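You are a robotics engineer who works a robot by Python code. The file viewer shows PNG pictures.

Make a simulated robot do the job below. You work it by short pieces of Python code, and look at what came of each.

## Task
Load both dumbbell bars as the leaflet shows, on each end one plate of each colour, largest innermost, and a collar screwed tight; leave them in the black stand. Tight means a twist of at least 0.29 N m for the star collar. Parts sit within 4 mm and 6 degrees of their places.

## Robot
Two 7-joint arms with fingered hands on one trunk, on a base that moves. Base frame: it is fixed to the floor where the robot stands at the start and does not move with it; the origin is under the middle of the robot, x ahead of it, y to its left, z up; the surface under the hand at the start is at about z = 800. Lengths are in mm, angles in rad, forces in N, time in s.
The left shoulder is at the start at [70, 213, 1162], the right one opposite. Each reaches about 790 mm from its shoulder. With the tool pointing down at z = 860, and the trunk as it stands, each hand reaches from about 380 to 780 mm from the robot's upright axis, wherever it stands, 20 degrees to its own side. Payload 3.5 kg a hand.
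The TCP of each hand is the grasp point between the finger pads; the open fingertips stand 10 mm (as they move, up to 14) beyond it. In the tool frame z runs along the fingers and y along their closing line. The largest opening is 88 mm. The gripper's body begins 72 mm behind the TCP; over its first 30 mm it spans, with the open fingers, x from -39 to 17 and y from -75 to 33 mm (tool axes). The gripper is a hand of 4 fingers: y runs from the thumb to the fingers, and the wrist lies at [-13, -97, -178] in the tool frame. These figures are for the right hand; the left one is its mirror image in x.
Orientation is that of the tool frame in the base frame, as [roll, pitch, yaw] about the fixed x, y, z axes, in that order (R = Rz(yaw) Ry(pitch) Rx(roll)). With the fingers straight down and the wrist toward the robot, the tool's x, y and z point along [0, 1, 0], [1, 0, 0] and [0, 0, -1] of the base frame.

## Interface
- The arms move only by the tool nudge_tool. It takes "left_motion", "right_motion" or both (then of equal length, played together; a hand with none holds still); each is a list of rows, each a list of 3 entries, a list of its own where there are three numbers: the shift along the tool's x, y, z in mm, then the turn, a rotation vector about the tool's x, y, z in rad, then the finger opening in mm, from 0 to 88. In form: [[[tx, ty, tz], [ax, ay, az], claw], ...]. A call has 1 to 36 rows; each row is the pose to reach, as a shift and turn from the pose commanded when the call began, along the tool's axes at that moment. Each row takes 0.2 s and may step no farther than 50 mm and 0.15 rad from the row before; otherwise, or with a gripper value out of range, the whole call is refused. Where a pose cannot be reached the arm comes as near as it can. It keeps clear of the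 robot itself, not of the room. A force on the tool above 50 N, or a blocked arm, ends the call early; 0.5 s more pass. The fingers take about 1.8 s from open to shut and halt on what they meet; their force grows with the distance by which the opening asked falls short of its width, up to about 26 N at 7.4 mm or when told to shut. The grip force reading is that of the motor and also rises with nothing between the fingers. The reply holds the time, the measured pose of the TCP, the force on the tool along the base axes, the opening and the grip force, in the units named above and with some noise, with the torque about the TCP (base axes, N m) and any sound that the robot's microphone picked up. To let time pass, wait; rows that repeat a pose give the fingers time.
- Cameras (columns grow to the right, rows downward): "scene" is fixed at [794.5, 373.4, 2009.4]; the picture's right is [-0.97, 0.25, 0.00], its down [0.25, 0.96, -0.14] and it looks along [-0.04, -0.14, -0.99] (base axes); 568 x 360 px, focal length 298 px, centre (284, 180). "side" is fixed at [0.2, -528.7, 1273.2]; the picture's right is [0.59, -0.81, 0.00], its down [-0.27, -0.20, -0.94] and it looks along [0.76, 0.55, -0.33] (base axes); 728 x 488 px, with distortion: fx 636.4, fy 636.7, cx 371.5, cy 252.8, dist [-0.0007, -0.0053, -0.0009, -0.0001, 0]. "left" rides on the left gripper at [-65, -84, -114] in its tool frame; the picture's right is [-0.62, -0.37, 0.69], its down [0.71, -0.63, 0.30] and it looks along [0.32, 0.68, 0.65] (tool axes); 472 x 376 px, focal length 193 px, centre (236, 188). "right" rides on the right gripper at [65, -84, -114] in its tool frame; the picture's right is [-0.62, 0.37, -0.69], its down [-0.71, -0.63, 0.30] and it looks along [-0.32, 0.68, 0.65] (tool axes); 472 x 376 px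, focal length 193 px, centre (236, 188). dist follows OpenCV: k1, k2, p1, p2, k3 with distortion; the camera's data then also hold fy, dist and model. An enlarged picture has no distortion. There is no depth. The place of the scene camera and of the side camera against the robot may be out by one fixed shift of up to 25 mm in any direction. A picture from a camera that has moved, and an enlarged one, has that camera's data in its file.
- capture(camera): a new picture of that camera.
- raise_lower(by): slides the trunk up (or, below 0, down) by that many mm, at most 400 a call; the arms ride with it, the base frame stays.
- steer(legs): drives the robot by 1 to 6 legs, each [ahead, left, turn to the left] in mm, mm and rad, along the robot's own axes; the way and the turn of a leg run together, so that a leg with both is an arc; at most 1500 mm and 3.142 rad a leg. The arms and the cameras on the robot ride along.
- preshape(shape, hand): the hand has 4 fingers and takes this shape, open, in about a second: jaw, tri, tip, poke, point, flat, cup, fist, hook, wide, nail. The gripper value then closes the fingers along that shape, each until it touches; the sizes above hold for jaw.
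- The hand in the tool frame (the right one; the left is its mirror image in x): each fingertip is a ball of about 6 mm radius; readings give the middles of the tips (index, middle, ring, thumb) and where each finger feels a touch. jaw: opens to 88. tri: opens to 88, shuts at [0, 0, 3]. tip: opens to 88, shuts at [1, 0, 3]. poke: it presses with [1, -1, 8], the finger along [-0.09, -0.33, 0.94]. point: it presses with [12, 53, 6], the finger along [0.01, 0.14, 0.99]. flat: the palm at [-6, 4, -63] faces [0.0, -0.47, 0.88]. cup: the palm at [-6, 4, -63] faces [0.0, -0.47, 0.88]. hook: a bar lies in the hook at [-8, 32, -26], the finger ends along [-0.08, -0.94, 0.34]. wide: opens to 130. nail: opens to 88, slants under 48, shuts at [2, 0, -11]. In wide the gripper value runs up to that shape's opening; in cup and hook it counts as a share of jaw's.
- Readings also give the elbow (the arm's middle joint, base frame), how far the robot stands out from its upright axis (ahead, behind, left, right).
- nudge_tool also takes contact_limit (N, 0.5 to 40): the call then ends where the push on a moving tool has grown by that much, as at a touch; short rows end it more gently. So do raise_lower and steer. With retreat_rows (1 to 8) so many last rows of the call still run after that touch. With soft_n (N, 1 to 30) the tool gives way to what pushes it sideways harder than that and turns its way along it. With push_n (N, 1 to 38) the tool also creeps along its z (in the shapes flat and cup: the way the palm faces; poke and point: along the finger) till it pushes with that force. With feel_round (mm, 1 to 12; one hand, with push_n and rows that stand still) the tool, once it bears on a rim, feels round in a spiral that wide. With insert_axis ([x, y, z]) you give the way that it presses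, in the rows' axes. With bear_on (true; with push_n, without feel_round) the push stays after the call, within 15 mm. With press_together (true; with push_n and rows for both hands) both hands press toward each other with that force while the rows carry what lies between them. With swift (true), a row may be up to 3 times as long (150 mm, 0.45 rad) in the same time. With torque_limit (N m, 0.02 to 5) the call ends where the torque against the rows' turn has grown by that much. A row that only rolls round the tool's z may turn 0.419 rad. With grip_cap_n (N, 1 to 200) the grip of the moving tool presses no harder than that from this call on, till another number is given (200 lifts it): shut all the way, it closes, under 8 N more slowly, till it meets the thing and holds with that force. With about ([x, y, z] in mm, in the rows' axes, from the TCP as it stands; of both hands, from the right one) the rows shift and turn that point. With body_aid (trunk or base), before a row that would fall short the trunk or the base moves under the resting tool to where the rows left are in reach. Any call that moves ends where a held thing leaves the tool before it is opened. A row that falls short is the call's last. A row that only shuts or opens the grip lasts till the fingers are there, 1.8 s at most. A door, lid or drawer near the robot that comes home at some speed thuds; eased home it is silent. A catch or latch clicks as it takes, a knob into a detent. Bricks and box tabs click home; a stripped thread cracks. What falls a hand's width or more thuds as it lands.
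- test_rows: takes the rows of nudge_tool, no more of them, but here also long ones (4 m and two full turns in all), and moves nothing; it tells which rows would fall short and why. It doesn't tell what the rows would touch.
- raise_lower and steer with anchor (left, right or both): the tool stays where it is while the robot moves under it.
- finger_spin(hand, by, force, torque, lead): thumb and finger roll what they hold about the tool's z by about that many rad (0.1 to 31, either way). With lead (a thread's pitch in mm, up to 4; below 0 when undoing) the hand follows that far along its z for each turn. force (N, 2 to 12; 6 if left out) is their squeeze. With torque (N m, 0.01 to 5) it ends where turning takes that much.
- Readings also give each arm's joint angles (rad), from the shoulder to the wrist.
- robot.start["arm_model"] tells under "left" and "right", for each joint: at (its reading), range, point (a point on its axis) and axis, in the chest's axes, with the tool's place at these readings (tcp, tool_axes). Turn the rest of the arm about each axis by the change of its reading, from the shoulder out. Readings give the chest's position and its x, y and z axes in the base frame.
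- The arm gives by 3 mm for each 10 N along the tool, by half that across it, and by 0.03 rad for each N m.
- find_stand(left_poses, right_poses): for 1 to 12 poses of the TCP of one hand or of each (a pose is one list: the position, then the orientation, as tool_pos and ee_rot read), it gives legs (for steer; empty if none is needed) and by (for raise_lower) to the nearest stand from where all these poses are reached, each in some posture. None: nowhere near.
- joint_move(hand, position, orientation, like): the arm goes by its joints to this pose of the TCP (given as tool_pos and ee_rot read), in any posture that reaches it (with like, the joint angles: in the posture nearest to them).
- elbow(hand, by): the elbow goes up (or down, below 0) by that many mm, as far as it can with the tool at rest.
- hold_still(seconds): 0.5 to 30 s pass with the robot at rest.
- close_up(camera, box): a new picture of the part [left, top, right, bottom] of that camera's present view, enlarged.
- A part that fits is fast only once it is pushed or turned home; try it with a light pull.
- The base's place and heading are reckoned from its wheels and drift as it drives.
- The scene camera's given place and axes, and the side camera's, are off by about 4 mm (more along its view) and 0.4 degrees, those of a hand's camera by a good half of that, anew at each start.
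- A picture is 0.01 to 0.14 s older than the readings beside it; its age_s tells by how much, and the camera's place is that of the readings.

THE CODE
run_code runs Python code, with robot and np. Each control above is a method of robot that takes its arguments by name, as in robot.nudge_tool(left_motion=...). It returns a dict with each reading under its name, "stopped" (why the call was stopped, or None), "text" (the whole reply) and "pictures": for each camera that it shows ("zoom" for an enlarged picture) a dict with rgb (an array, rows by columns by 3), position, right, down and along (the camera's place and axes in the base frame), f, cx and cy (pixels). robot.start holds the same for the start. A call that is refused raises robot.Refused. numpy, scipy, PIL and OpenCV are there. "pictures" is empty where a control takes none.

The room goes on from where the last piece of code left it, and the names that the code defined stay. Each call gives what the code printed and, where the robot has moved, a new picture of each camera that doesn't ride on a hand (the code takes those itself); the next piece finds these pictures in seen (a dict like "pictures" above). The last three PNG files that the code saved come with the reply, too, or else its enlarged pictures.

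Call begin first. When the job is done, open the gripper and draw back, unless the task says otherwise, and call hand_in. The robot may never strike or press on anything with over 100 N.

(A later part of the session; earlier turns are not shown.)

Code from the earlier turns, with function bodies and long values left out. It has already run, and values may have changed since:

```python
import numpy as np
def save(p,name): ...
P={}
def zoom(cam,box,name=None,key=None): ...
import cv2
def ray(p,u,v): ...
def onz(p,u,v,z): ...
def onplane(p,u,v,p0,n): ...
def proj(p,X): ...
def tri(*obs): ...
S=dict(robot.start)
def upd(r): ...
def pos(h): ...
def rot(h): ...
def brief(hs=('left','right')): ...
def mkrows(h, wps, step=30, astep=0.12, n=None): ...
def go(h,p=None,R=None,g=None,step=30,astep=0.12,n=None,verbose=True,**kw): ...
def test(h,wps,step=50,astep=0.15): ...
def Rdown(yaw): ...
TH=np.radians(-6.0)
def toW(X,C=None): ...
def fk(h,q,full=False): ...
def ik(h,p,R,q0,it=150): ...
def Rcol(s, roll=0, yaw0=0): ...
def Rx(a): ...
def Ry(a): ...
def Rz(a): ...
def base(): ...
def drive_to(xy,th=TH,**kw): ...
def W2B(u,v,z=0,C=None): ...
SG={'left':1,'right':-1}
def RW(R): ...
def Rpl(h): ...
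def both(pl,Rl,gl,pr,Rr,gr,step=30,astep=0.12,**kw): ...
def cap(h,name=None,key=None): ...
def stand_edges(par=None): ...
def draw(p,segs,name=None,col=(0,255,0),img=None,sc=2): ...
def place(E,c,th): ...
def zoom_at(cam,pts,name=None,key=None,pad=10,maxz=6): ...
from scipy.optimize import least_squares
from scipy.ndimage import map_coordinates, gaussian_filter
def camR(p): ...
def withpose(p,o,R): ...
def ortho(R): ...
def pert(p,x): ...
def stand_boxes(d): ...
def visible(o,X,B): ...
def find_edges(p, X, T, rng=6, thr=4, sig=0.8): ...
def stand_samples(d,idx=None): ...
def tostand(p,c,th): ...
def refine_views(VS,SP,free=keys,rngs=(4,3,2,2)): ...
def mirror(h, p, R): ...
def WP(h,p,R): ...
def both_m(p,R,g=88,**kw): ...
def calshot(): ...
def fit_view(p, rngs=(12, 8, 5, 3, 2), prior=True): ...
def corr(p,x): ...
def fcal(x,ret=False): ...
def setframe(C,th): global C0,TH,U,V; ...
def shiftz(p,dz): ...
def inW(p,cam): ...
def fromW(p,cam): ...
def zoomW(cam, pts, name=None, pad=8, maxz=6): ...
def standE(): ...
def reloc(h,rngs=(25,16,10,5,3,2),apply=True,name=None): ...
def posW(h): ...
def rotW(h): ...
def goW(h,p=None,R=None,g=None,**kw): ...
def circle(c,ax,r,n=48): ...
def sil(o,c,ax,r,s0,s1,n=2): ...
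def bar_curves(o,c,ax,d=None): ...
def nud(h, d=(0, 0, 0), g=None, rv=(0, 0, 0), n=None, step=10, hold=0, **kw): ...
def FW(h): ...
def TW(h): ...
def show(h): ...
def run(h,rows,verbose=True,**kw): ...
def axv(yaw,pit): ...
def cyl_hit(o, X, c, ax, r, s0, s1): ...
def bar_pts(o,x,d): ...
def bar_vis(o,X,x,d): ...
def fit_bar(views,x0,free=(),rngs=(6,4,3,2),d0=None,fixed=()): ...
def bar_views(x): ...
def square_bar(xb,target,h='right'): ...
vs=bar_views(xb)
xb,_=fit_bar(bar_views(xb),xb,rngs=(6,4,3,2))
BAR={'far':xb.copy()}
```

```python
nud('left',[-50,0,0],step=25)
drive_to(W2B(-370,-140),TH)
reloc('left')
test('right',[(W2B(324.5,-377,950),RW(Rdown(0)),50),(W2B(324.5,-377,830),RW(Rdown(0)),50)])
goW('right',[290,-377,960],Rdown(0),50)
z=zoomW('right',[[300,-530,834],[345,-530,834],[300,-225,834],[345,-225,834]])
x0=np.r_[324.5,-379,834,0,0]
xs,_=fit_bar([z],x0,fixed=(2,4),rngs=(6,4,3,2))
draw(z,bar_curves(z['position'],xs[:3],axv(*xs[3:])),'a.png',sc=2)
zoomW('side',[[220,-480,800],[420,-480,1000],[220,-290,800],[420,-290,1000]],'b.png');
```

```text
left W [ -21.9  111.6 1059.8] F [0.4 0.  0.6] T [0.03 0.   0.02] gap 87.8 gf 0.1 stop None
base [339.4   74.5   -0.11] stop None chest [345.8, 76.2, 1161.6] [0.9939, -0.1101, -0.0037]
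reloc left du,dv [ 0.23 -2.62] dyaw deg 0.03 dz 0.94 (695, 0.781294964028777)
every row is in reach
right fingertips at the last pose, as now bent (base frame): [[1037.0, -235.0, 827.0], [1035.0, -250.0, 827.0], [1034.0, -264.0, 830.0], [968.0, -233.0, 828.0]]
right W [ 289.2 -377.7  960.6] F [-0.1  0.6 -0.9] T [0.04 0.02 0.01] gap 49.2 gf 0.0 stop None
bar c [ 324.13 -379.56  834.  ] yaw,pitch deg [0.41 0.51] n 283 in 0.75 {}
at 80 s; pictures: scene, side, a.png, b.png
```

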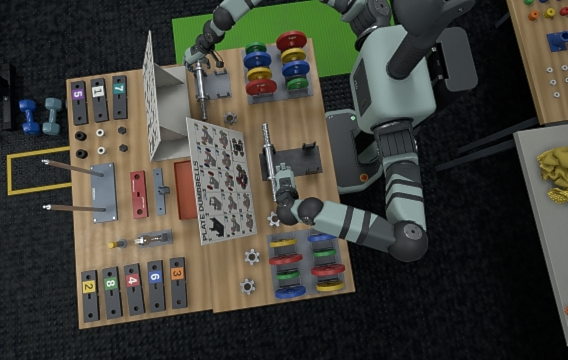

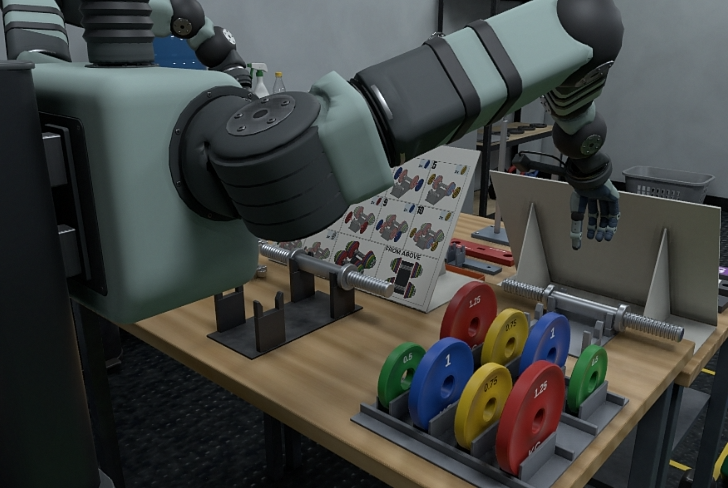

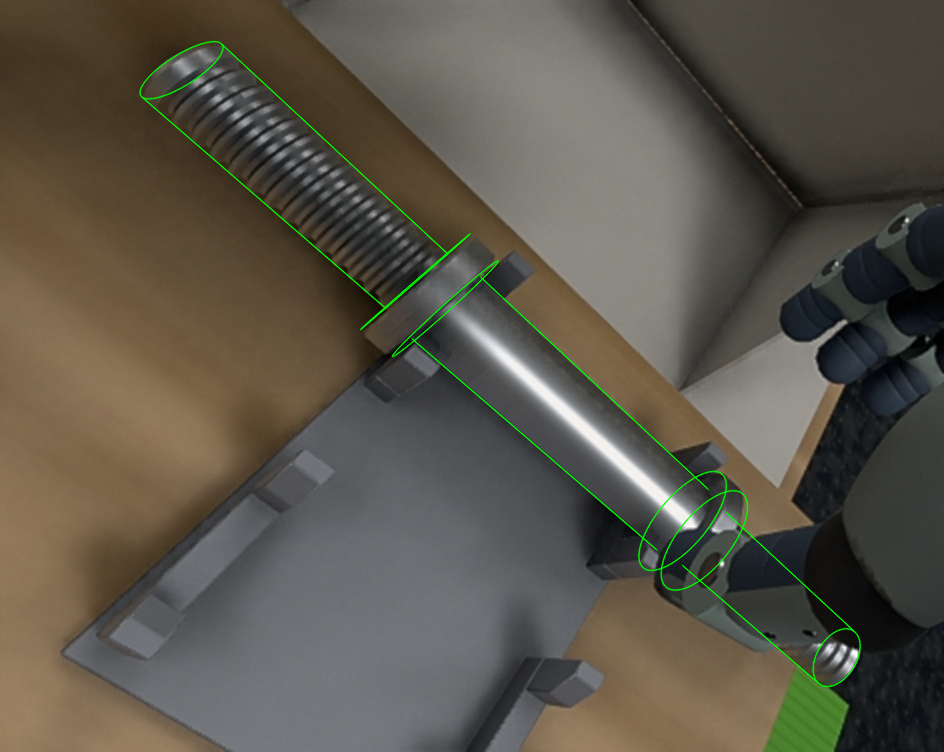

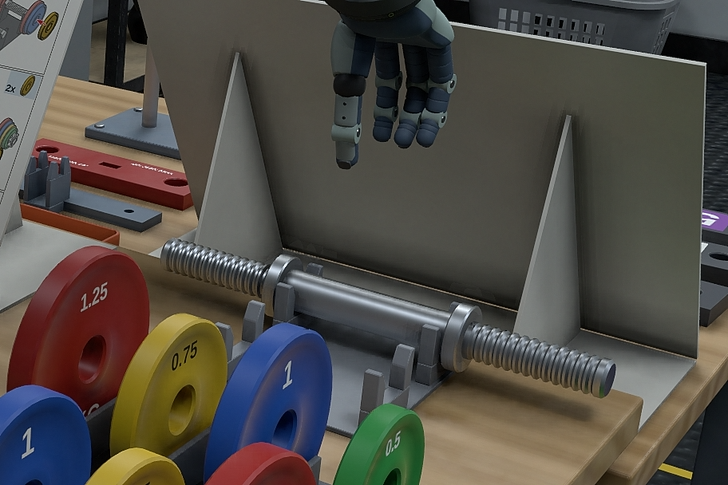

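```python
a=inW(seen['scene'],'scene');b=inW(seen['side'],'side')
print(tri((a,150,31),(b,719.5,208.5)), tri((a,150,158),(b,490,170.5)))
print('leaflet top',tri((a,186,118),(b,480,150)), 'bottom right',tri((a,243,134),(b,428,313)))
print(onz(a,257,233,805),onz(a,201,245,1030))
zoomW('scene',[[300,-520,800],[480,-520,1000],[300,-120,800],[480,-120,1000]],'a.png');
```

```text
(array([ 446.14, -522.86, 1003.75]), [0.9, 0.9]) (array([500.56, -63.09, 986.31]), [9.3, 9.3])
leaflet top (array([ 331.43, -150.53, 1066.05]), [0.8, 0.8]) bottom right (array([ 181.23, -154.68,  801.56]), [3.1, 3.1])
[174.65 260.33 805.  ] [ 336.1   266.22 1030.  ]
at 80 s; pictures: a.png
```

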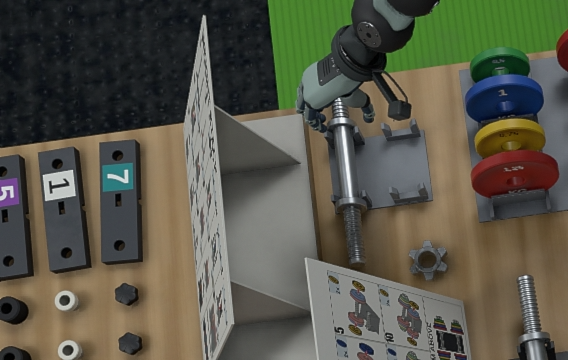

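```python
goW('right',[324.5,-377,880],Rdown(0),50,step=15)
goW('right',[324.5,-376.5,829],Rdown(0),50,step=10,contact_limit=8)
if not S['stopped']:
    r=nud('right',g=0,hold=2); print(S['right_fingertips'],S.get('right_touch'))
    r=nud('right',[0,0,45],step=5,hold=2); print(S['right_fingertips'],S.get('right_touch'))
    x0=np.r_[324,-379.5,posW('right')[2]+4,0,0]; vs=bar_views(x0); xs,_=fit_bar(vs,x0,rngs=(14,8,4,3,2))
    draw(vs[1],bar_curves(vs[1]['position'],xs[:3],axv(*xs[3:])),'b.png')
```

```text
right W [ 325.4 -376.9  879.8] F [0.6 0.3 0. ] T [0.01 0.03 0.  ] gap 49.2 gf 0.1 stop None
right W [ 324.4 -377.3  827. ] F [0.9 0.2 0.2] T [0.02 0.02 0.04] gap 49.2 gf 0.1 stop None
right W [ 325.7 -376.4  827.3] F [ 0.5  1.1 -2.4] T [0.01 0.02 0.1 ] gap 15.6 gf 26.1 stop None
[[5.0, 12.8, 3.0], [-8.2, 14.5, 3.8], [-24.6, 15.0, -0.7], [0.7, -17.1, 2.2]] [[5.5, 11.4, 1.4], [-8.3, 11.6, 1.3], [-24.6, 10.6, -0.3], [0.1, -14.8, 0.3]]
right W [ 324.2 -375.8  875.7] F [ -0.5  -0.2 -13.6] T [ 0.03 -0.03 -0.02] gap 14.9 gf 25.6 stop None
[[2.8, 14.5, 2.7], [-10.6, 13.0, 2.6], [-22.9, 11.7, -0.3], [1.2, -16.7, 2.6]] [[3.1, 11.5, 2.0], [-9.8, 9.6, 1.5], [-22.2, 8.4, 0.2], [0.8, -14.0, -0.4]]
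bar c [ 328.71 -377.43  881.95] yaw,pitch deg [-2.9  -2.51] n 294 in 0.62 {}
at 90 s; pictures: scene, side, b.png
```

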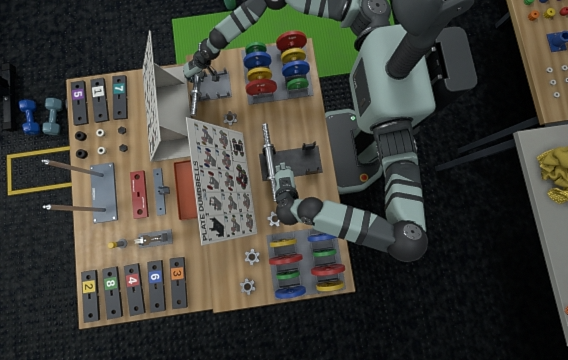

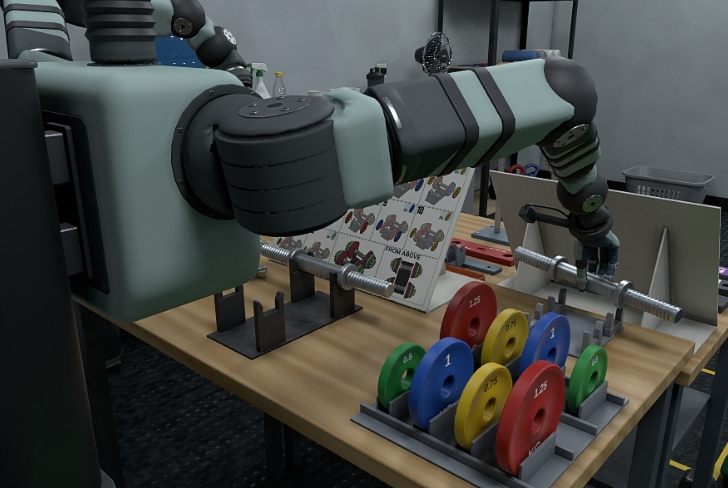

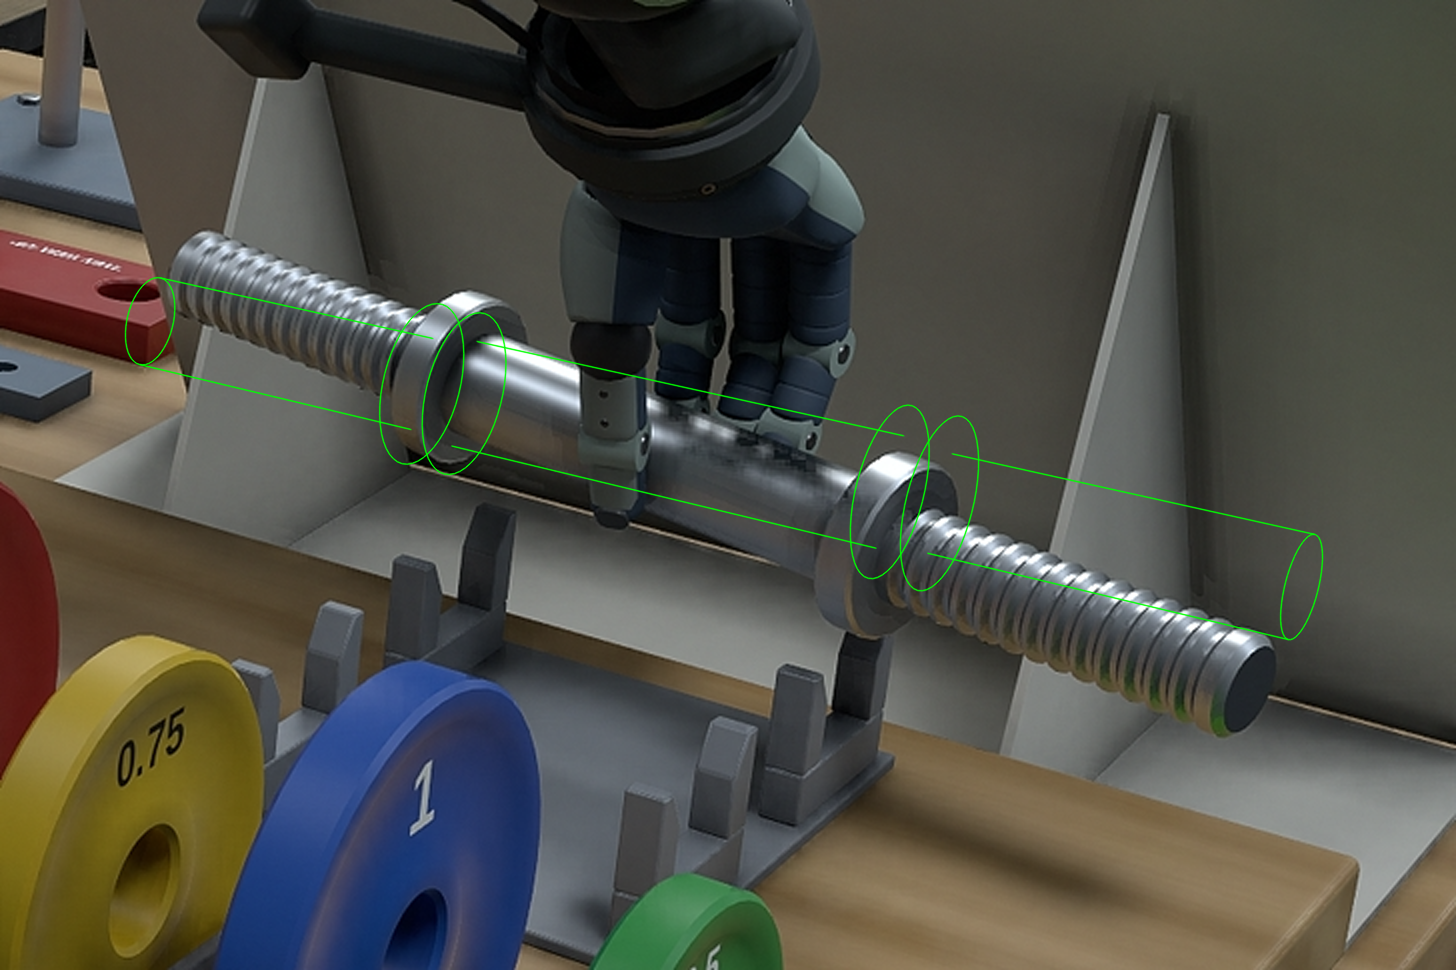

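```python
r=goW('right',[270,-377,1010],Rdown(0),0,step=15)
r=goW('right',[100,-220,1010],Rdown(0),0,step=15)
nud('left',[100,0,0],step=25)
drive_to(W2B(-540,50),TH); show('right'); show('left')
goW('left',[-40,260,1060],Rdown(-np.pi/2),88)
reloc('left')
goW('right',[-79.8,0,935],Rdown(0.11),0,step=12)
def search_bar(c):
    vs=bar_views(np.r_[c,0,0]); best=None
    G=[]
    for p in vs:
        im=np.sqrt(p['rgb'].astype(float)); im=gaussian_filter(im,(1.5,1.5,0)); gy,gx=np.gradient(im,axis=(0,1)); G.append((gx,gy))
    for yaw in np.radians(np.arange(-12,12.1,1.5)):
      for pit in np.radians(np.arange(-9,9.1,1.5)):
        for du in(-3,0,3):
          for dz in(-2,1,4):
            sc=0;cc=np.array(c)+[du,0,dz];ax=axv(yaw,pit)
            for p,(gx,gy) in zip(vs,G):
                o=np.array(p['position']);L=sil(o,cc,ax,12.3,-148,-72,14)+sil(o,cc,ax,12.3,72,148,14)
                q=proj(p,np.concatenate(L)); t=q[1]-q[0];t/=np.linalg.norm(t)
                i=np.clip(q[:,1].astype(int),0,gx.shape[0]-1);j=np.clip(q[:,0].astype(int),0,gx.shape[1]-1)
                sc+=np.minimum(np.linalg.norm(-t[1]*gx[i,j]+t[0]*gy[i,j],axis=1),0.6).sum()
            if best is None or sc>best[0]: best=(sc,np.r_[cc,yaw,pit])
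    x,_=fit_bar(vs,best[1],rngs=(10,6,4,3,2)); return x,vs
xb,vs=search_bar(posW('right'))
for p,n in zip(vs,'ab'): draw(p,bar_curves(p['position'],xb[:3],axv(*xb[3:])),n+'.png')
```

```text
right W [ 269.9 -375.9 1008.3] F [  0.7  -0.2 -13.4] T [ 0.09 -0.02  0.01] gap 15.4 gf 26.1 stop None
right W [ 100.5 -219.  1010. ] F [ -0.4   0.6 -14.2] T [ 0.04 -0.03  0.02] gap 14.8 gf 25.7 stop None
left W [ 130.4  112.1 1060.4] F [-0.6 -0.3 -0.1] T [-0.02 -0.01 -0.03] gap 87.8 gf 0.1 stop None
base [182.4  279.7   -0.11] stop None chest [191.6, 283.5, 1160.4] [0.9939, -0.1103, -0.0045]
right W [ -74.2  -30.5 1009.4] F [ -0.2   0.5 -13.2] T [ 0.07 -0.04 -0.04] gap 14.9 gf 26.1 stop None
left W [ -44.9  301.8 1060.8] F [-0.3 -0.  -0.1] T [0.01 0.   0.  ] gap 87.8 gf 0.0 stop None
left W [ -40.4  258.5 1060.7] F [0.5 1.3 0.1] T [ 0.01  0.01 -0.01] gap 87.8 gf 0.1 stop None
reloc left du,dv [0.4  4.85] dyaw deg -0.12 dz 0.59 (699, 0.703862660944206)
right W [-78.7  -0.5 935.8] F [  0.4   0.2 -13.5] T [0.04 0.   0.02] gap 15.0 gf 26.2 stop None
bar c [-79.1   -3.18 940.68] yaw,pitch deg [-2.45 10.9 ] n 769 in 0.93 {}
at 103 s; pictures: scene, side, a.png, b.png
```

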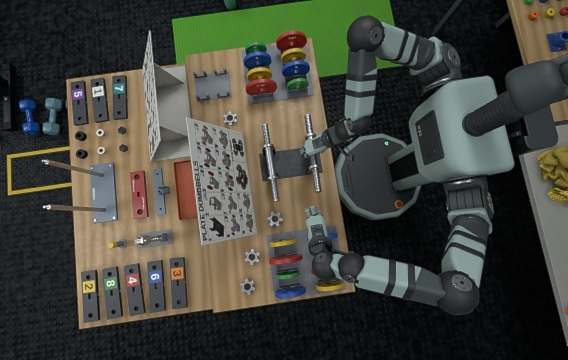

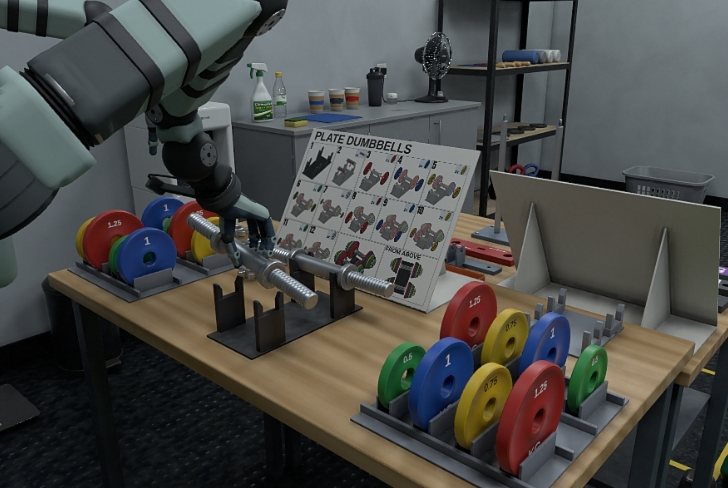

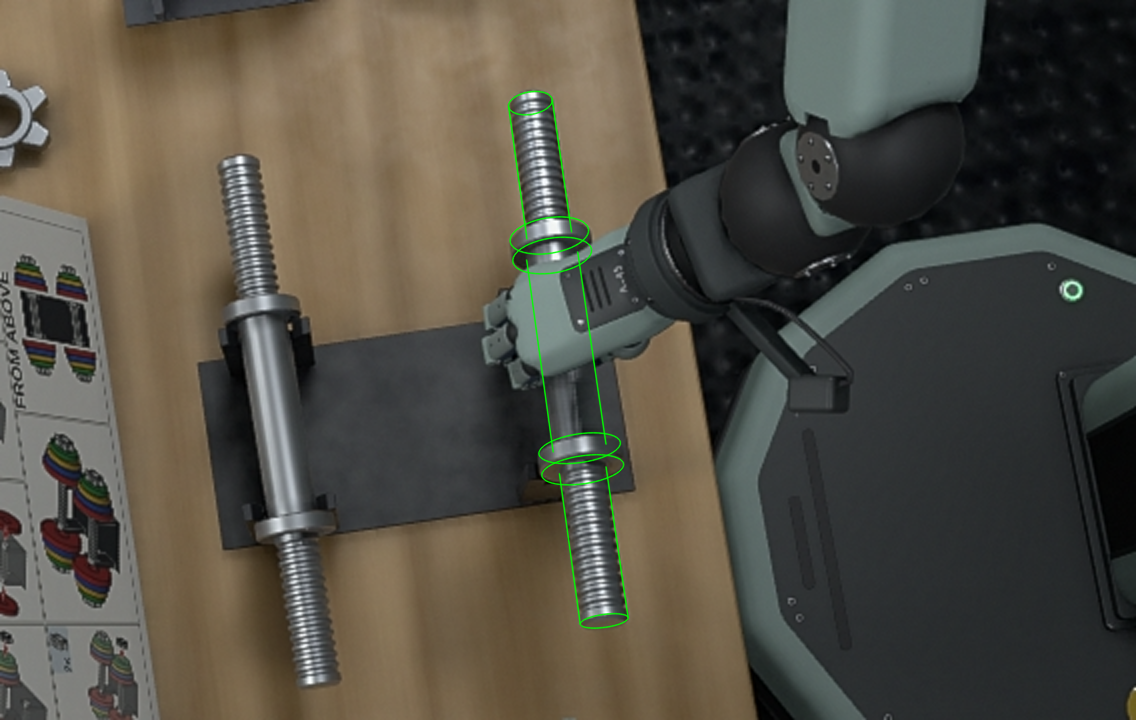

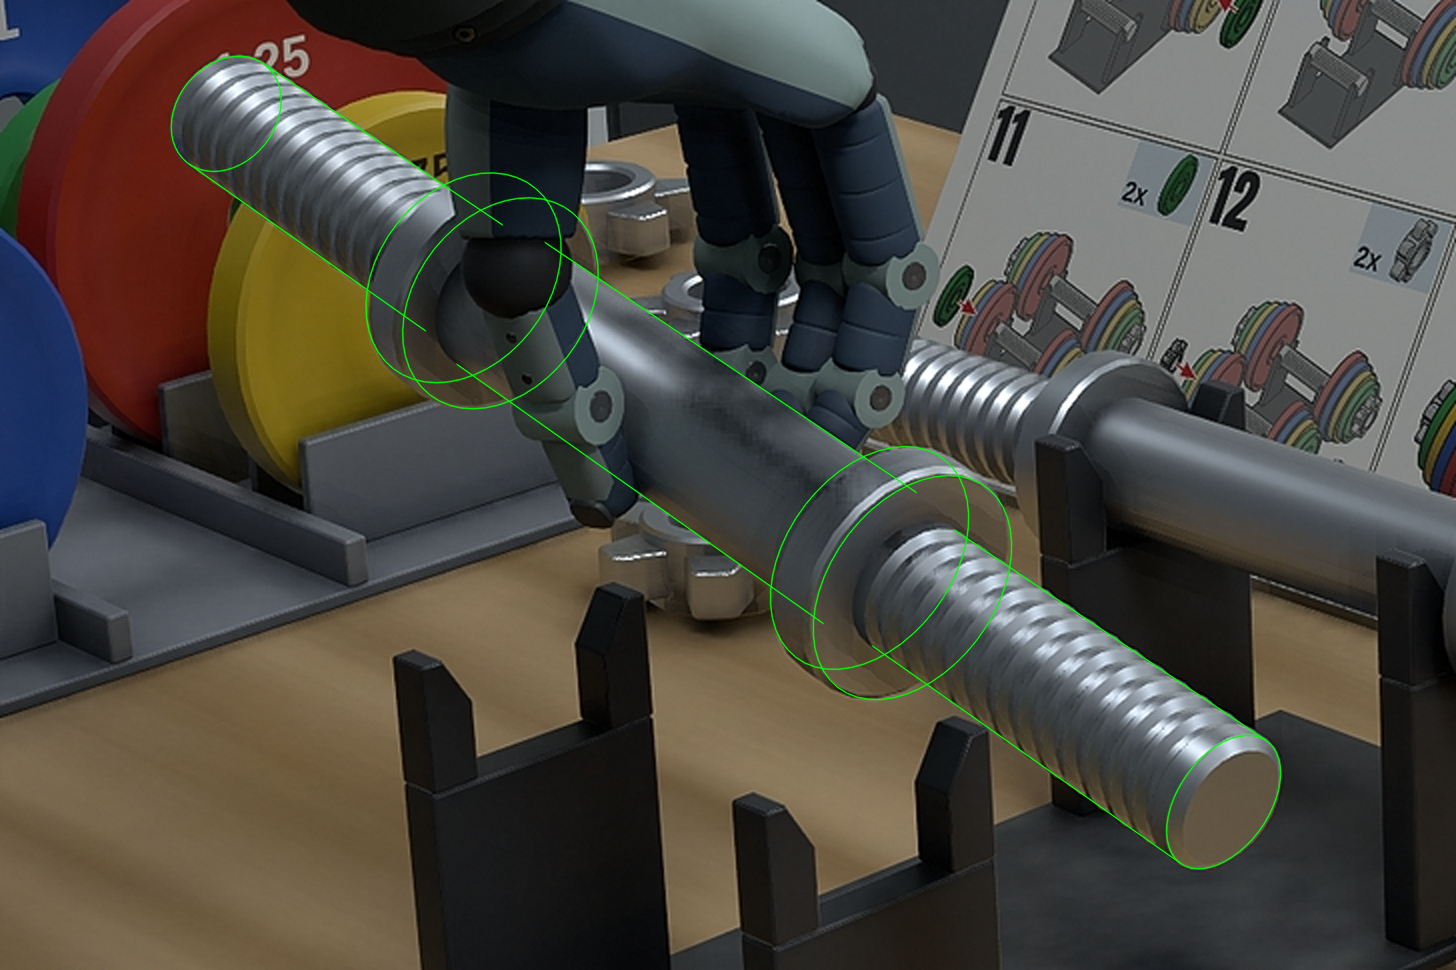

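```python
xb,vs=square_bar(xb,[-79.8,0,922])
xb,vs=square_bar(xb,[-79.8,0,913])
if abs(xb[1])<1.5 and abs(xb[0]+79.8)<2 and abs(xb[3])<0.06 and abs(xb[4])<0.04:
    r=nud('right',[-79.8-xb[0],-xb[1],0],n=1)
    r=nud('right',[0,0,876-xb[2]-2.5],step=3,contact_limit=10)
    x0=np.r_[-79.8,0,posW('right')[2]+3,0,0]
    vs=bar_views(x0); xb,_=fit_bar(vs,x0,rngs=(12,8,4,3,2))
draw(vs[1],bar_curves(vs[1]['position'],xb[:3],axv(*xb[3:])),'b.png');
```

```text
right W [-81.3   2.1 916.6] F [ -0.3   0.9 -14.2] T [ 0.07 -0.04 -0.01] gap 14.9 gf 25.5 stop None
bar c [-80.66  -0.06 923.53] yaw,pitch deg [ 1.01 -0.06] n 749 in 0.86 {}
right W [-79.1   2.7 906.3] F [ -0.7  -0.3 -14.3] T [ 0.07 -0.   -0.02] gap 14.9 gf 25.6 stop None
bar c [-79.91   0.52 913.19] yaw,pitch deg [ 0.1  -0.76] n 770 in 0.87 {}
right W [-78.9   2.6 906.1] F [  0.4   0.1 -14. ] T [ 0.07 -0.04 -0.01] gap 14.9 gf 26.2 stop None
right W [-79.8   1.7 869.7] F [-0.2  0.5 -7.3] T [ 0.   -0.02  0.01] gap 15.0 gf 26.2 stop None
bar c [-79.78  -0.63 876.15] yaw,pitch deg [ 0.1  -0.01] n 731 in 0.85 {}
at 109 s; pictures: scene, side, b.png
```

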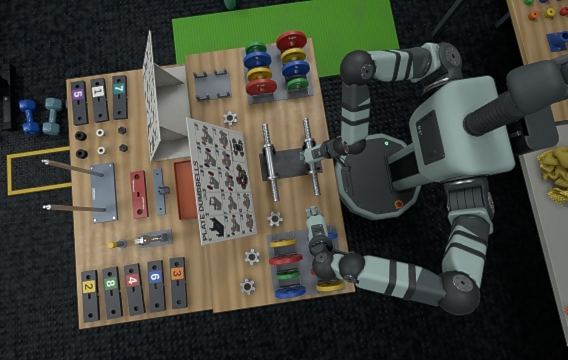

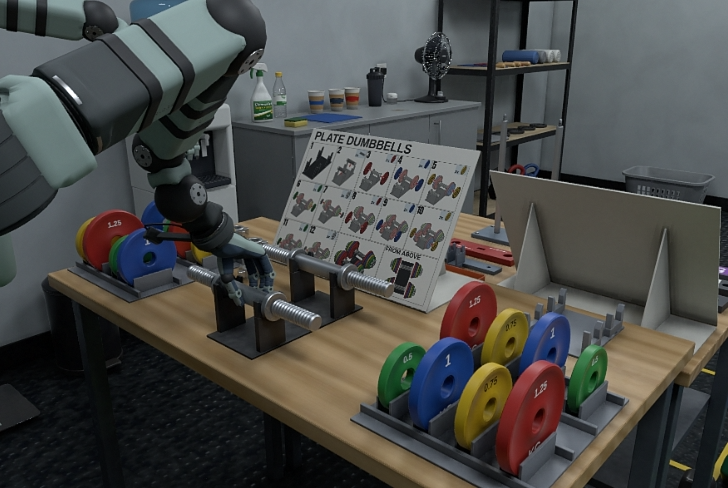

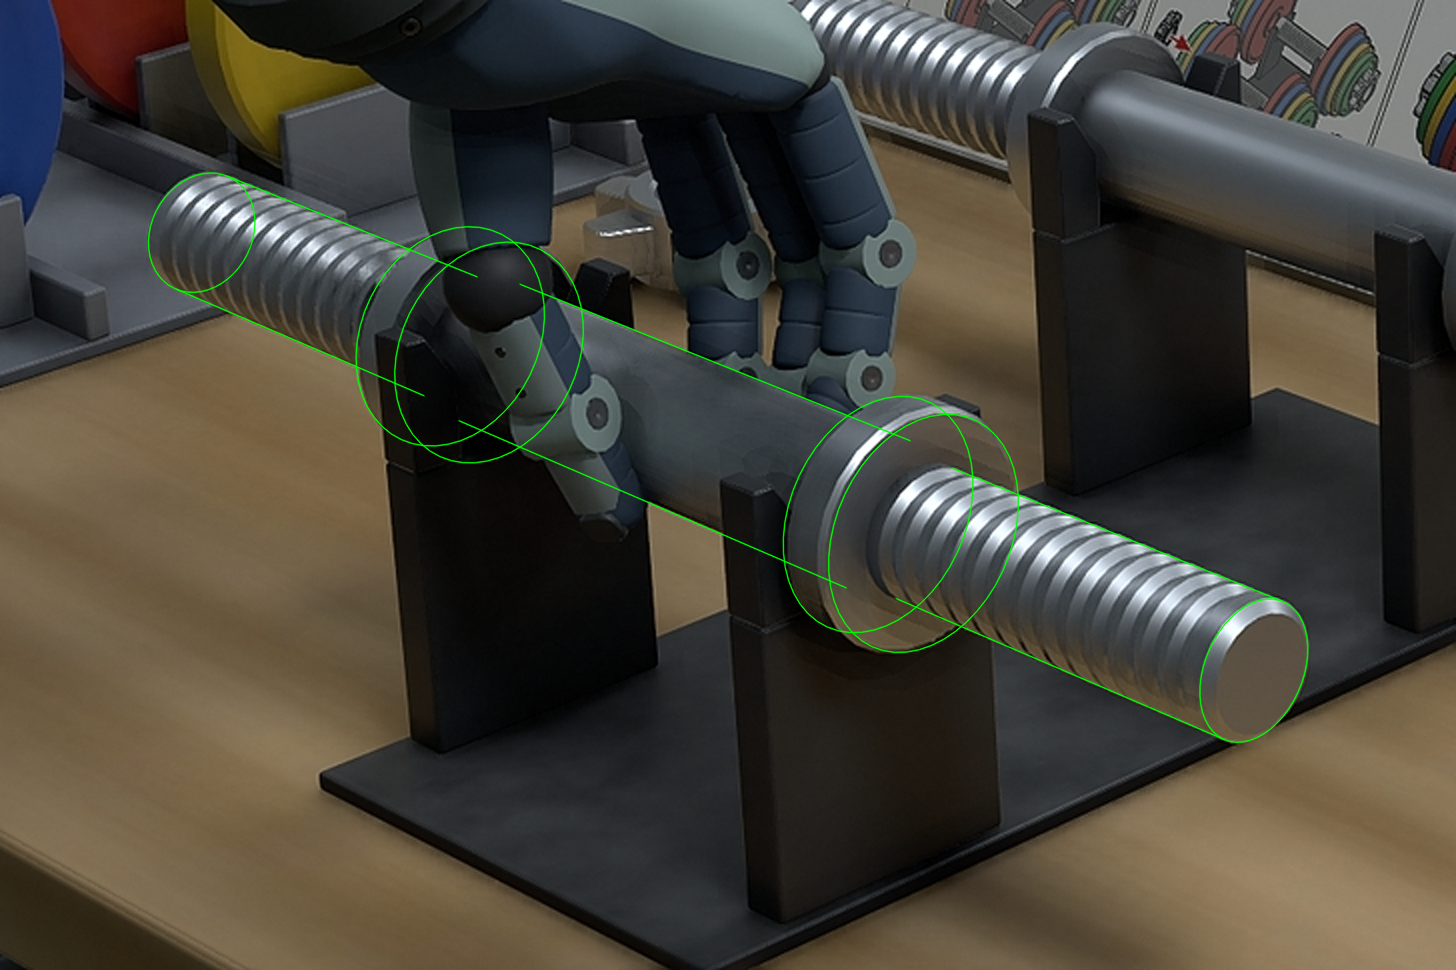

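```python
nud('right',[0,0.3,-1])
nud('right',g=56,hold=2)
nud('right',[0,0,150],step=20)
xb,_=fit_bar(bar_views(xb),xb,rngs=(6,4,3,2)); BAR['near']=xb.copy()
both(W2B(-90,230,1040),Rpl('left'),88,W2B(-90,-130,1040),Rpl('right'),88)
drive_to(W2B(-420,0),TH)
both_m([0,-170,1020],Rdown(np.pi/2))
reloc('left',apply=False);reloc('right',apply=False)
for sh in('tri','tip','nail','jaw'):
    r=upd(robot.preshape(shape=sh,hand='right')); print(sh,S['right_fingertips'],S['right_finger_gap'])
    if sh=='tri': zoomW('side',[posW('right')+[a,b,c] for a in(-40,40) for b in(-60,60) for c in(-15,100)],'a.png')
```

```text
right W [-79.8   1.8 869.5] F [ 0.1 -1.9 -5. ] T [ 0.03  0.01 -0.01] gap 15.1 gf 26.0 stop None
right W [-79.6   1.5 869.5] F [-0.7  0.4  0. ] T [ 0.   -0.01 -0.03] gap 55.1 gf 0.0 stop None
right W [ -79.6    3.6 1016.4] F [0.  0.7 0. ] T [-0.02  0.02 -0.01] gap 55.1 gf 0.1 stop None
bar c [-79.72  -0.66 875.95] yaw,pitch deg [ 0.19 -0.01] n 717 in 0.86 {}
left p [ 656.7  415.4 1038.5] rpy [-3.141, 0.002, -0.106] F [-0.6, 0.4, 0.2] T [0.01, -0.01, 0.01] gap 87.8 gf 0.2 stop: None
right p [ 615.4   56.9 1038.3] rpy [3.137, 0.007, 3.026] F [-0.2, -0.1, -0.7] T [0.02, 0.0, -0.01] gap 87.3 gf 0.0 stop: None
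base [309.9  227.2   -0.11] stop None chest [316.9, 224.7, 1161.2] [0.9936, -0.1125, -0.0081]
left p [ 736.2  349.2 1020.7] rpy [-3.141, -0.004, -0.116] F [-0.2, -0.2, -0.2] T [0.0, 0.01, -0.03] gap 87.8 gf 0.1 stop: None
right p [ 698.    10.4 1019.8] rpy [-3.137, 0.002, 3.036] F [-0.1, -0.3, 0.1] T [0.03, -0.01, 0.0] gap 87.3 gf 0.0 stop: None
reloc left du,dv [ 0.41 -1.36] dyaw deg -0.18 dz -1.99 (622, 0.707395498392283)
reloc right du,dv [ 0.18 -2.5 ] dyaw deg -0.12 dz 0.12 (624, 0.7371794871794872)
tri [[6.8, 49.3, 3.2], [-8.3, 49.8, 3.9], [-21.3, -6.4, -42.0], [-0.3, -50.1, 1.3]] 87.3
tip [[0.1, 50.0, 2.0], [-7.3, -2.9, -34.8], [-21.0, -5.5, -47.4], [-0.3, -50.1, 1.3]] 81.7
nail [[0.3, 49.2, 2.3], [-7.6, -2.8, -39.8], [-21.0, -5.5, -47.4], [-0.3, -50.1, 1.3]] 82.4
jaw [[4.8, 48.9, 2.3], [-9.6, 45.7, 4.3], [-23.5, 41.7, 2.4], [-0.3, -50.1, 1.3]] 83.8
at 125 s; pictures: scene, side, a.png
```

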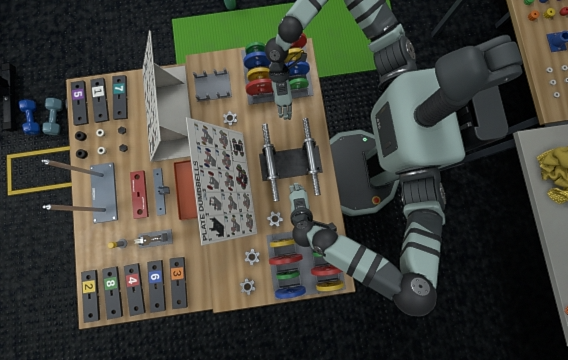

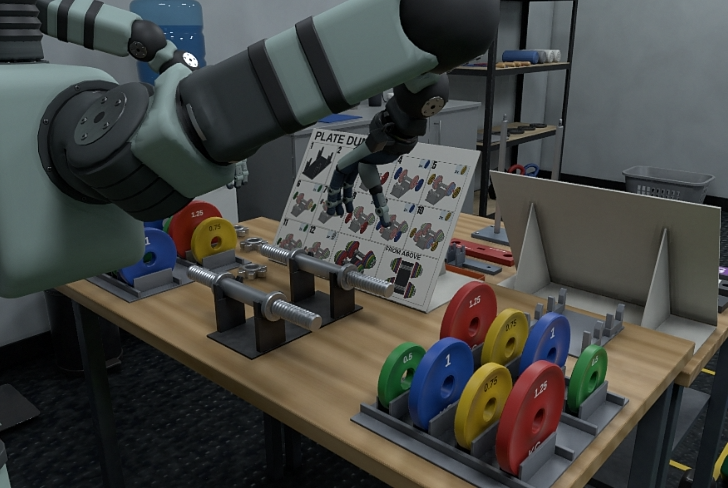

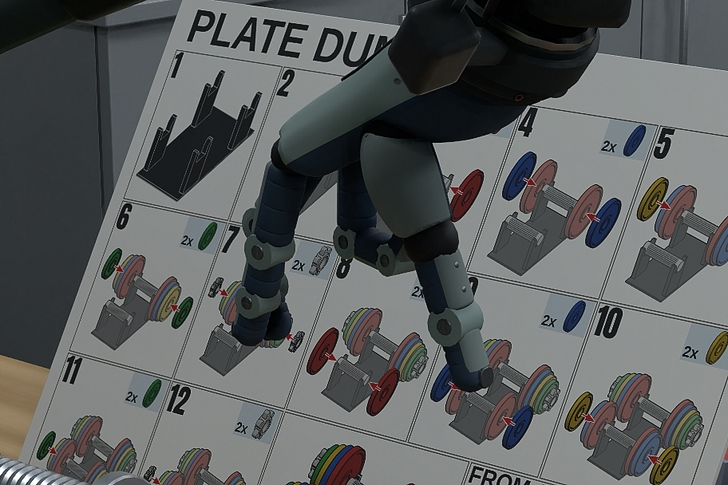

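```python
setframe(W2B(0.3,-1.9),TH-np.radians(0.15))
PD={'red':[70.,18.],'blue':[62.,16.],'yellow':[55.,14.],'green':[47.,12.]}
def hsv(img):
    h=cv2.cvtColor(np.ascontiguousarray(img),cv2.COLOR_RGB2HSV).astype(float); return h[...,0]*2,h[...,1]/255,h[...,2]
def cmask(img,col):
    H,Sa,Va=hsv(cv2.GaussianBlur(img,(0,0),0.7))
    if col=='red': m=((H>340)|(H<14))&(Sa>0.42)
    if col=='blue': m=(H>205)&(H<240)&(Sa>0.42)&(Va>38)
    if col=='yellow': m=(H>41)&(H<62)&(Sa>0.6)
    if col=='green': m=(H>105)&(H<160)&(Sa>0.38)
    return m&(Va>22)
CH=1.2
def plate_outline(o,x,R,T,n=120):
    # 3D points of the outline, tangents; x = centre, yaw, pitch
    c=x[:3];ax=axv(x[3],x[4]); e1=np.cross(ax,[0,0,1.]);e1/=np.linalg.norm(e1);e2=np.cross(e1,ax)
    a=np.linspace(0,2*np.pi,n,endpoint=False); rad=np.outer(np.cos(a),e1)+np.outer(np.sin(a),e2); tan=np.outer(-np.sin(a),e1)+np.outer(np.cos(a),e2)
    w=o-(c+R*rad); wr=(w*rad).sum(1); wa=w@ax; sg=np.sign((o-c)@ax)
    # rim seen: the far edge bounds it, else the near edge; chamfer picks which of its two edges
    side=np.where(wr>0,-sg,sg); outer=np.abs(wr)<np.abs(wa)
    r=np.where(outer,R,R-CH); s=np.where(outer,T/2-CH,T/2)*side
    return c+rad*r[:,None]+np.outer(s,ax),tan,(side,outer,rad)
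def plate_pts(x,R,T,side,outer,n=120):
    c=x[:3];ax=axv(x[3],x[4]); e1=np.cross(ax,[0,0,1.]);e1/=np.linalg.norm(e1);e2=np.cross(e1,ax)
    a=np.linspace(0,2*np.pi,n,endpoint=False); rad=np.outer(np.cos(a),e1)+np.outer(np.sin(a),e2)
    return c+rad*np.where(outer,R,R-CH)[:,None]+np.outer(np.where(outer,T/2-CH,T/2)*side,ax)
def mask_edges(p,m,X,T,c,rng):
    q=proj(p,X);t=proj(p,X+T*.1)-q;t/=np.linalg.norm(t,axis=1)[:,None]+1e-12;n=np.c_[-t[:,1],t[:,0]]
    n*=np.sign(((q-proj(p,c))*n).sum(1))[:,None]
    s=np.arange(-rng-2,rng+2.01,.25); pts=q[:,None]+n[:,None]*s[None,:,None]-.5
    mv=map_coordinates(m,[pts[...,1],pts[...,0]],order=1,mode='nearest')
    im=p['_sm']; prof=np.stack([map_coordinates(im[...,k],[pts[...,1],pts[...,0]],order=1,mode='nearest') for k in range(3)],-1)
    g=np.zeros(mv.shape); g[:,3:-3]=np.linalg.norm(prof[:,6:]-prof[:,:-6],axis=-1)
    step=np.zeros(mv.shape); step[:,8:-8]=mv[:,:-16]-mv[:,16:]
    sc=g*(step>0.8)*(1-0.3*np.abs(s)/(rng+2)); k=sc.argmax(1); H,Wd=m.shape
    ok=(sc.max(1)>4)&(q[:,0]>3)&(q[:,0]<Wd-3)&(q[:,1]>3)&(q[:,1]<H-3)
    return np.where(ok)[0],(q+n*s[k][:,None])[ok],n[ok]
def prep(p,col):
    if '_sm' not in p: p['_sm']=gaussian_filter(np.sqrt(p['rgb'].astype(float))*16,(.7,.7,0))
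    if '_m'+col not in p: p['_m'+col]=cmask(p['rgb'],col).astype(float)
    return p['_m'+col]
def fit_plate(views,col,x0,sig=(20,20,20,.1,.1),dims=False,rngs=(14,8,4,2),quiet=False):
    y=np.r_[x0,PD[col]].astype(float); y0=y.copy(); sg=np.r_[sig,([5,5] if dims else [1e-3,1e-3])]
    for rng in rngs:
        obs=[]
        for p in views:
            X,T,(side,outer,rad)=plate_outline(np.array(p['position']),y[:5],y[5],y[6]); i,q,n=mask_edges(p,prep(p,col),X,T,y[:3],rng); obs.append((i,q,n,side,outer))
        def f(y):
            return np.concatenate([((proj(p,plate_pts(y[:5],y[5],y[6],o[3],o[4])[o[0]])-o[1])*o[2]).sum(1) for p,o in zip(views,obs)]+[(y-y0)/sg])
        def loss(z):
            fs=max(.6,rng/4)**2; r=np.empty((3,len(z))); t=1+z/fs; r[0]=fs*np.log(t);r[1]=1/t;r[2]=-1/t**2/fs
            r[0,-7:]=z[-7:];r[1,-7:]=1;r[2,-7:]=0; return r
        r=least_squares(f,y,loss=loss,x_scale=[1,1,1,.01,.01,1,1],max_nfev=40); y=r.x
    res=r.fun[:-7]; J=r.jac; sdv=np.sqrt(np.diag(np.linalg.pinv(J.T@J)))*0.6
    if not quiet: print(col,'c',y[:3],'yaw,pit',np.degrees(y[3:5]),('R,T',y[5:]) if dims else '','n',[len(o[0]) for o in obs],'in %.2f'%np.mean(np.abs(res)<1),'sd',sdv[:3],np.degrees(sdv[3:5]))
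    return y if dims else y[:5]
RH=14.5
def plate_curves(x,col,RT=None):
    R,T=RT if RT is not None else PD[col]; ax=axv(x[3],x[4])
    return [circle(x[:3]+ax*s*T/2,ax,r) for s in(-1,1) for r in(R-CH/2,RH)]
a=inW(P['sc_rr'],'scene');b=inW(P['sd_right'],'side')
for nm,o in [('near red',((a,313,78),(b,391,331))),('near yel',((a,320,143),(b,292,308))),('near blue',((a,331,197),(b,207,263))),('far red',((a,186,273),(b,260,141))),('far yel',((a,177,221),(b,333,183))),('far green',((a,163,108),(b,501,253)))]:
    print(nm,tri(*o))
a=inW(P['sc_left'],'scene');b=inW(P['sd_left'],'side')
for nm,o in [('near blue top',((a,383,117),(b,284,174))),('far yel top',((a,242,138),(b,497,140))),('near red top',((a,403,238),(b,185,117))),('far red top',((a,252,201),(b,443,88))),('far blue top',((a,268,322),(b,345,75)))]:
    print(nm,tri(*o))
```

```text
near red (array([ -73.32, -492.08,  862.71]), [5.1, 5.1])
near yel (array([ -71.55, -430.32,  849.85]), [4.5, 4.5])
near blue (array([ -72.56, -370.3 ,  855.79]), [5.1, 5.1])
far red (array([  76.94, -310.57,  863.24]), [5.1, 5.1])
far yel (array([  78.19, -370.45,  850.26]), [4.5, 4.5])
far green (array([  75.57, -492.6 ,  844.88]), [4.0, 4.0])
near blue top (array([-70.34, 308.73, 919.7 ]), [3.3, 3.3])
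far yel top (array([ 74.15, 308.4 , 909.18]), [0.9, 0.9])
near red top (array([-69.48, 424.62, 932.66]), [3.4, 3.4])
far red top (array([ 73.92, 366.93, 933.27]), [0.5, 0.5])
far blue top (array([ 74.06, 484.59, 921.99]), [1.0, 1.0])
at 125 s; pictures: none, as the robot has not moved
```

```python
ZC={'red':864.,'blue':857.,'yellow':850.,'green':844.}
RACK={'right':{('far',0):'red',('far',1):'yellow',('far',2):'blue',('far',3):'green',('near',0):'green',('near',1):'blue',('near',2):'yellow',('near',3):'red'},
      'left':{('far',0):'yellow',('far',1):'red',('far',2):'green',('far',3):'blue',('near',0):'blue',('near',1):'green',('near',2):'red',('near',3):'yellow'}}
def slot(h,row,k): return np.r_[(73. if row=='far' else -73.),SG[h]*(306.5+59.3*k),ZC[RACK[h][(row,k)]],0,0]
VW={'right':[inW(P['sc_rr'],'scene'),inW(P['sd_right'],'side')],'left':[inW(P['sc_left'],'scene'),inW(P['sd_left'],'side')]}
for h in('right','left'):
    cur=[[],[]]
    for (row,k),col in RACK[h].items():
        print(h,row,k,end=' ')
        y=fit_plate(VW[h][1:],col,slot(h,row,k),sig=(5,2,5,.03,.03),dims=True,rngs=(16,10,5,3,2)); cur[1]+=plate_curves(y[:5],col,y[5:])
    draw(VW[h][1],cur[1],h+'.png')
```

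```text
right far 0 red c [  77.95 -306.29  872.54] yaw,pit [-0.68  4.19] ('R,T', array([57.37, 18.78])) n [83] in 0.76 sd [1.56 0.97 0.94] [0.53 0.35]
right far 1 yellow c [  79.42 -366.81  854.61] yaw,pit [0.34 2.16] ('R,T', array([49.51, 17.4 ])) n [68] in 0.87 sd [1.69 0.91 1.02] [0.64 0.39]
right far 2 blue c [  79.92 -427.19  858.16] yaw,pit [-0.23 -0.02] ('R,T', array([58.94, 14.38])) n [73] in 0.97 sd [1.86 0.85 1.18] [0.49 0.22]
right far 3 green c [  81.48 -486.79  848.5 ] yaw,pit [-1.45  1.05] ('R,T', array([41.64, 13.64])) n [83] in 0.84 sd [2.02 0.76 1.23] [0.63 0.34]
right near 0 green c [ -71.   -306.62  845.71] yaw,pit [ 0.41 -0.1 ] ('R,T', array([44.86, 13.45])) n [68] in 0.90 sd [1.3  1.02 1.  ] [0.58 0.54]
right near 1 blue c [ -69.66 -366.3   858.11] yaw,pit [-0.29  0.33] ('R,T', array([58.32, 15.14])) n [81] in 0.94 sd [1.42 0.97 1.04] [0.38 0.3 ]
right near 2 yellow c [ -69.34 -424.87  856.16] yaw,pit [-0.59  2.38] ('R,T', array([55.42,  5.74])) n [68] in 0.76 sd [1.58 0.91 1.19] [0.53 0.32]
right near 3 red c [ -67.65 -486.34  862.57] yaw,pit [-0.25  0.03] ('R,T', array([64.57, 15.21])) n [88] in 0.92 sd [1.76 0.83 1.26] [0.3  0.17]
left far 0 yellow c [ 72.45 307.05 857.41] yaw,pit [ 0.35 -0.36] ('R,T', array([50.97, 16.35])) n [77] in 0.95 sd [0.77 1.15 0.48] [0.76 0.52]
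left far 1 red c [ 72.2  366.33 870.64] yaw,pit [-0.37  0.66] ('R,T', array([61.96, 18.29])) n [60] in 0.90 sd [0.75 1.15 0.48] [0.72 0.69]
left far 2 green c [ 74.37 425.19 848.05] yaw,pit [ 0.11 -0.16] ('R,T', array([48.94, 12.26])) n [15] in 1.00 sd [1.66 1.18 1.52] [1.02 1.02]
left far 3 blue c [ 71.42 484.99 864.73] yaw,pit [-0.23  0.53] ('R,T', array([56.75, 15.9 ])) n [47] in 0.87 sd [0.74 1.16 0.5 ] [0.76 0.84]
left near 0 blue c [-76.48 307.22 863.34] yaw,pit [-0.16  0.33] ('R,T', array([57.62, 15.59])) n [75] in 0.99 sd [0.62 1.16 0.47] [0.67 0.44]
left near 1 green c [-79.17 366.79 852.09] yaw,pit [1.01 0.08] ('R,T', array([44.  ,  7.57])) n [49] in 0.98 sd [0.6  1.16 0.51] [0.83 0.86]
left near 2 red c [-77.08 425.77 869.6 ] yaw,pit [0.14 0.4 ] ('R,T', array([63.31, 17.23])) n [71] in 0.87 sd [0.58 1.17 0.47] [0.69 0.68]
left near 3 yellow c [-77.86 485.24 858.76] yaw,pit [-0.74  0.28] ('R,T', array([50.07, 16.62])) n [40] in 0.93 sd [1.02 1.17 0.69] [1.   0.94]
at 125 s; pictures: right.png, left.png
```

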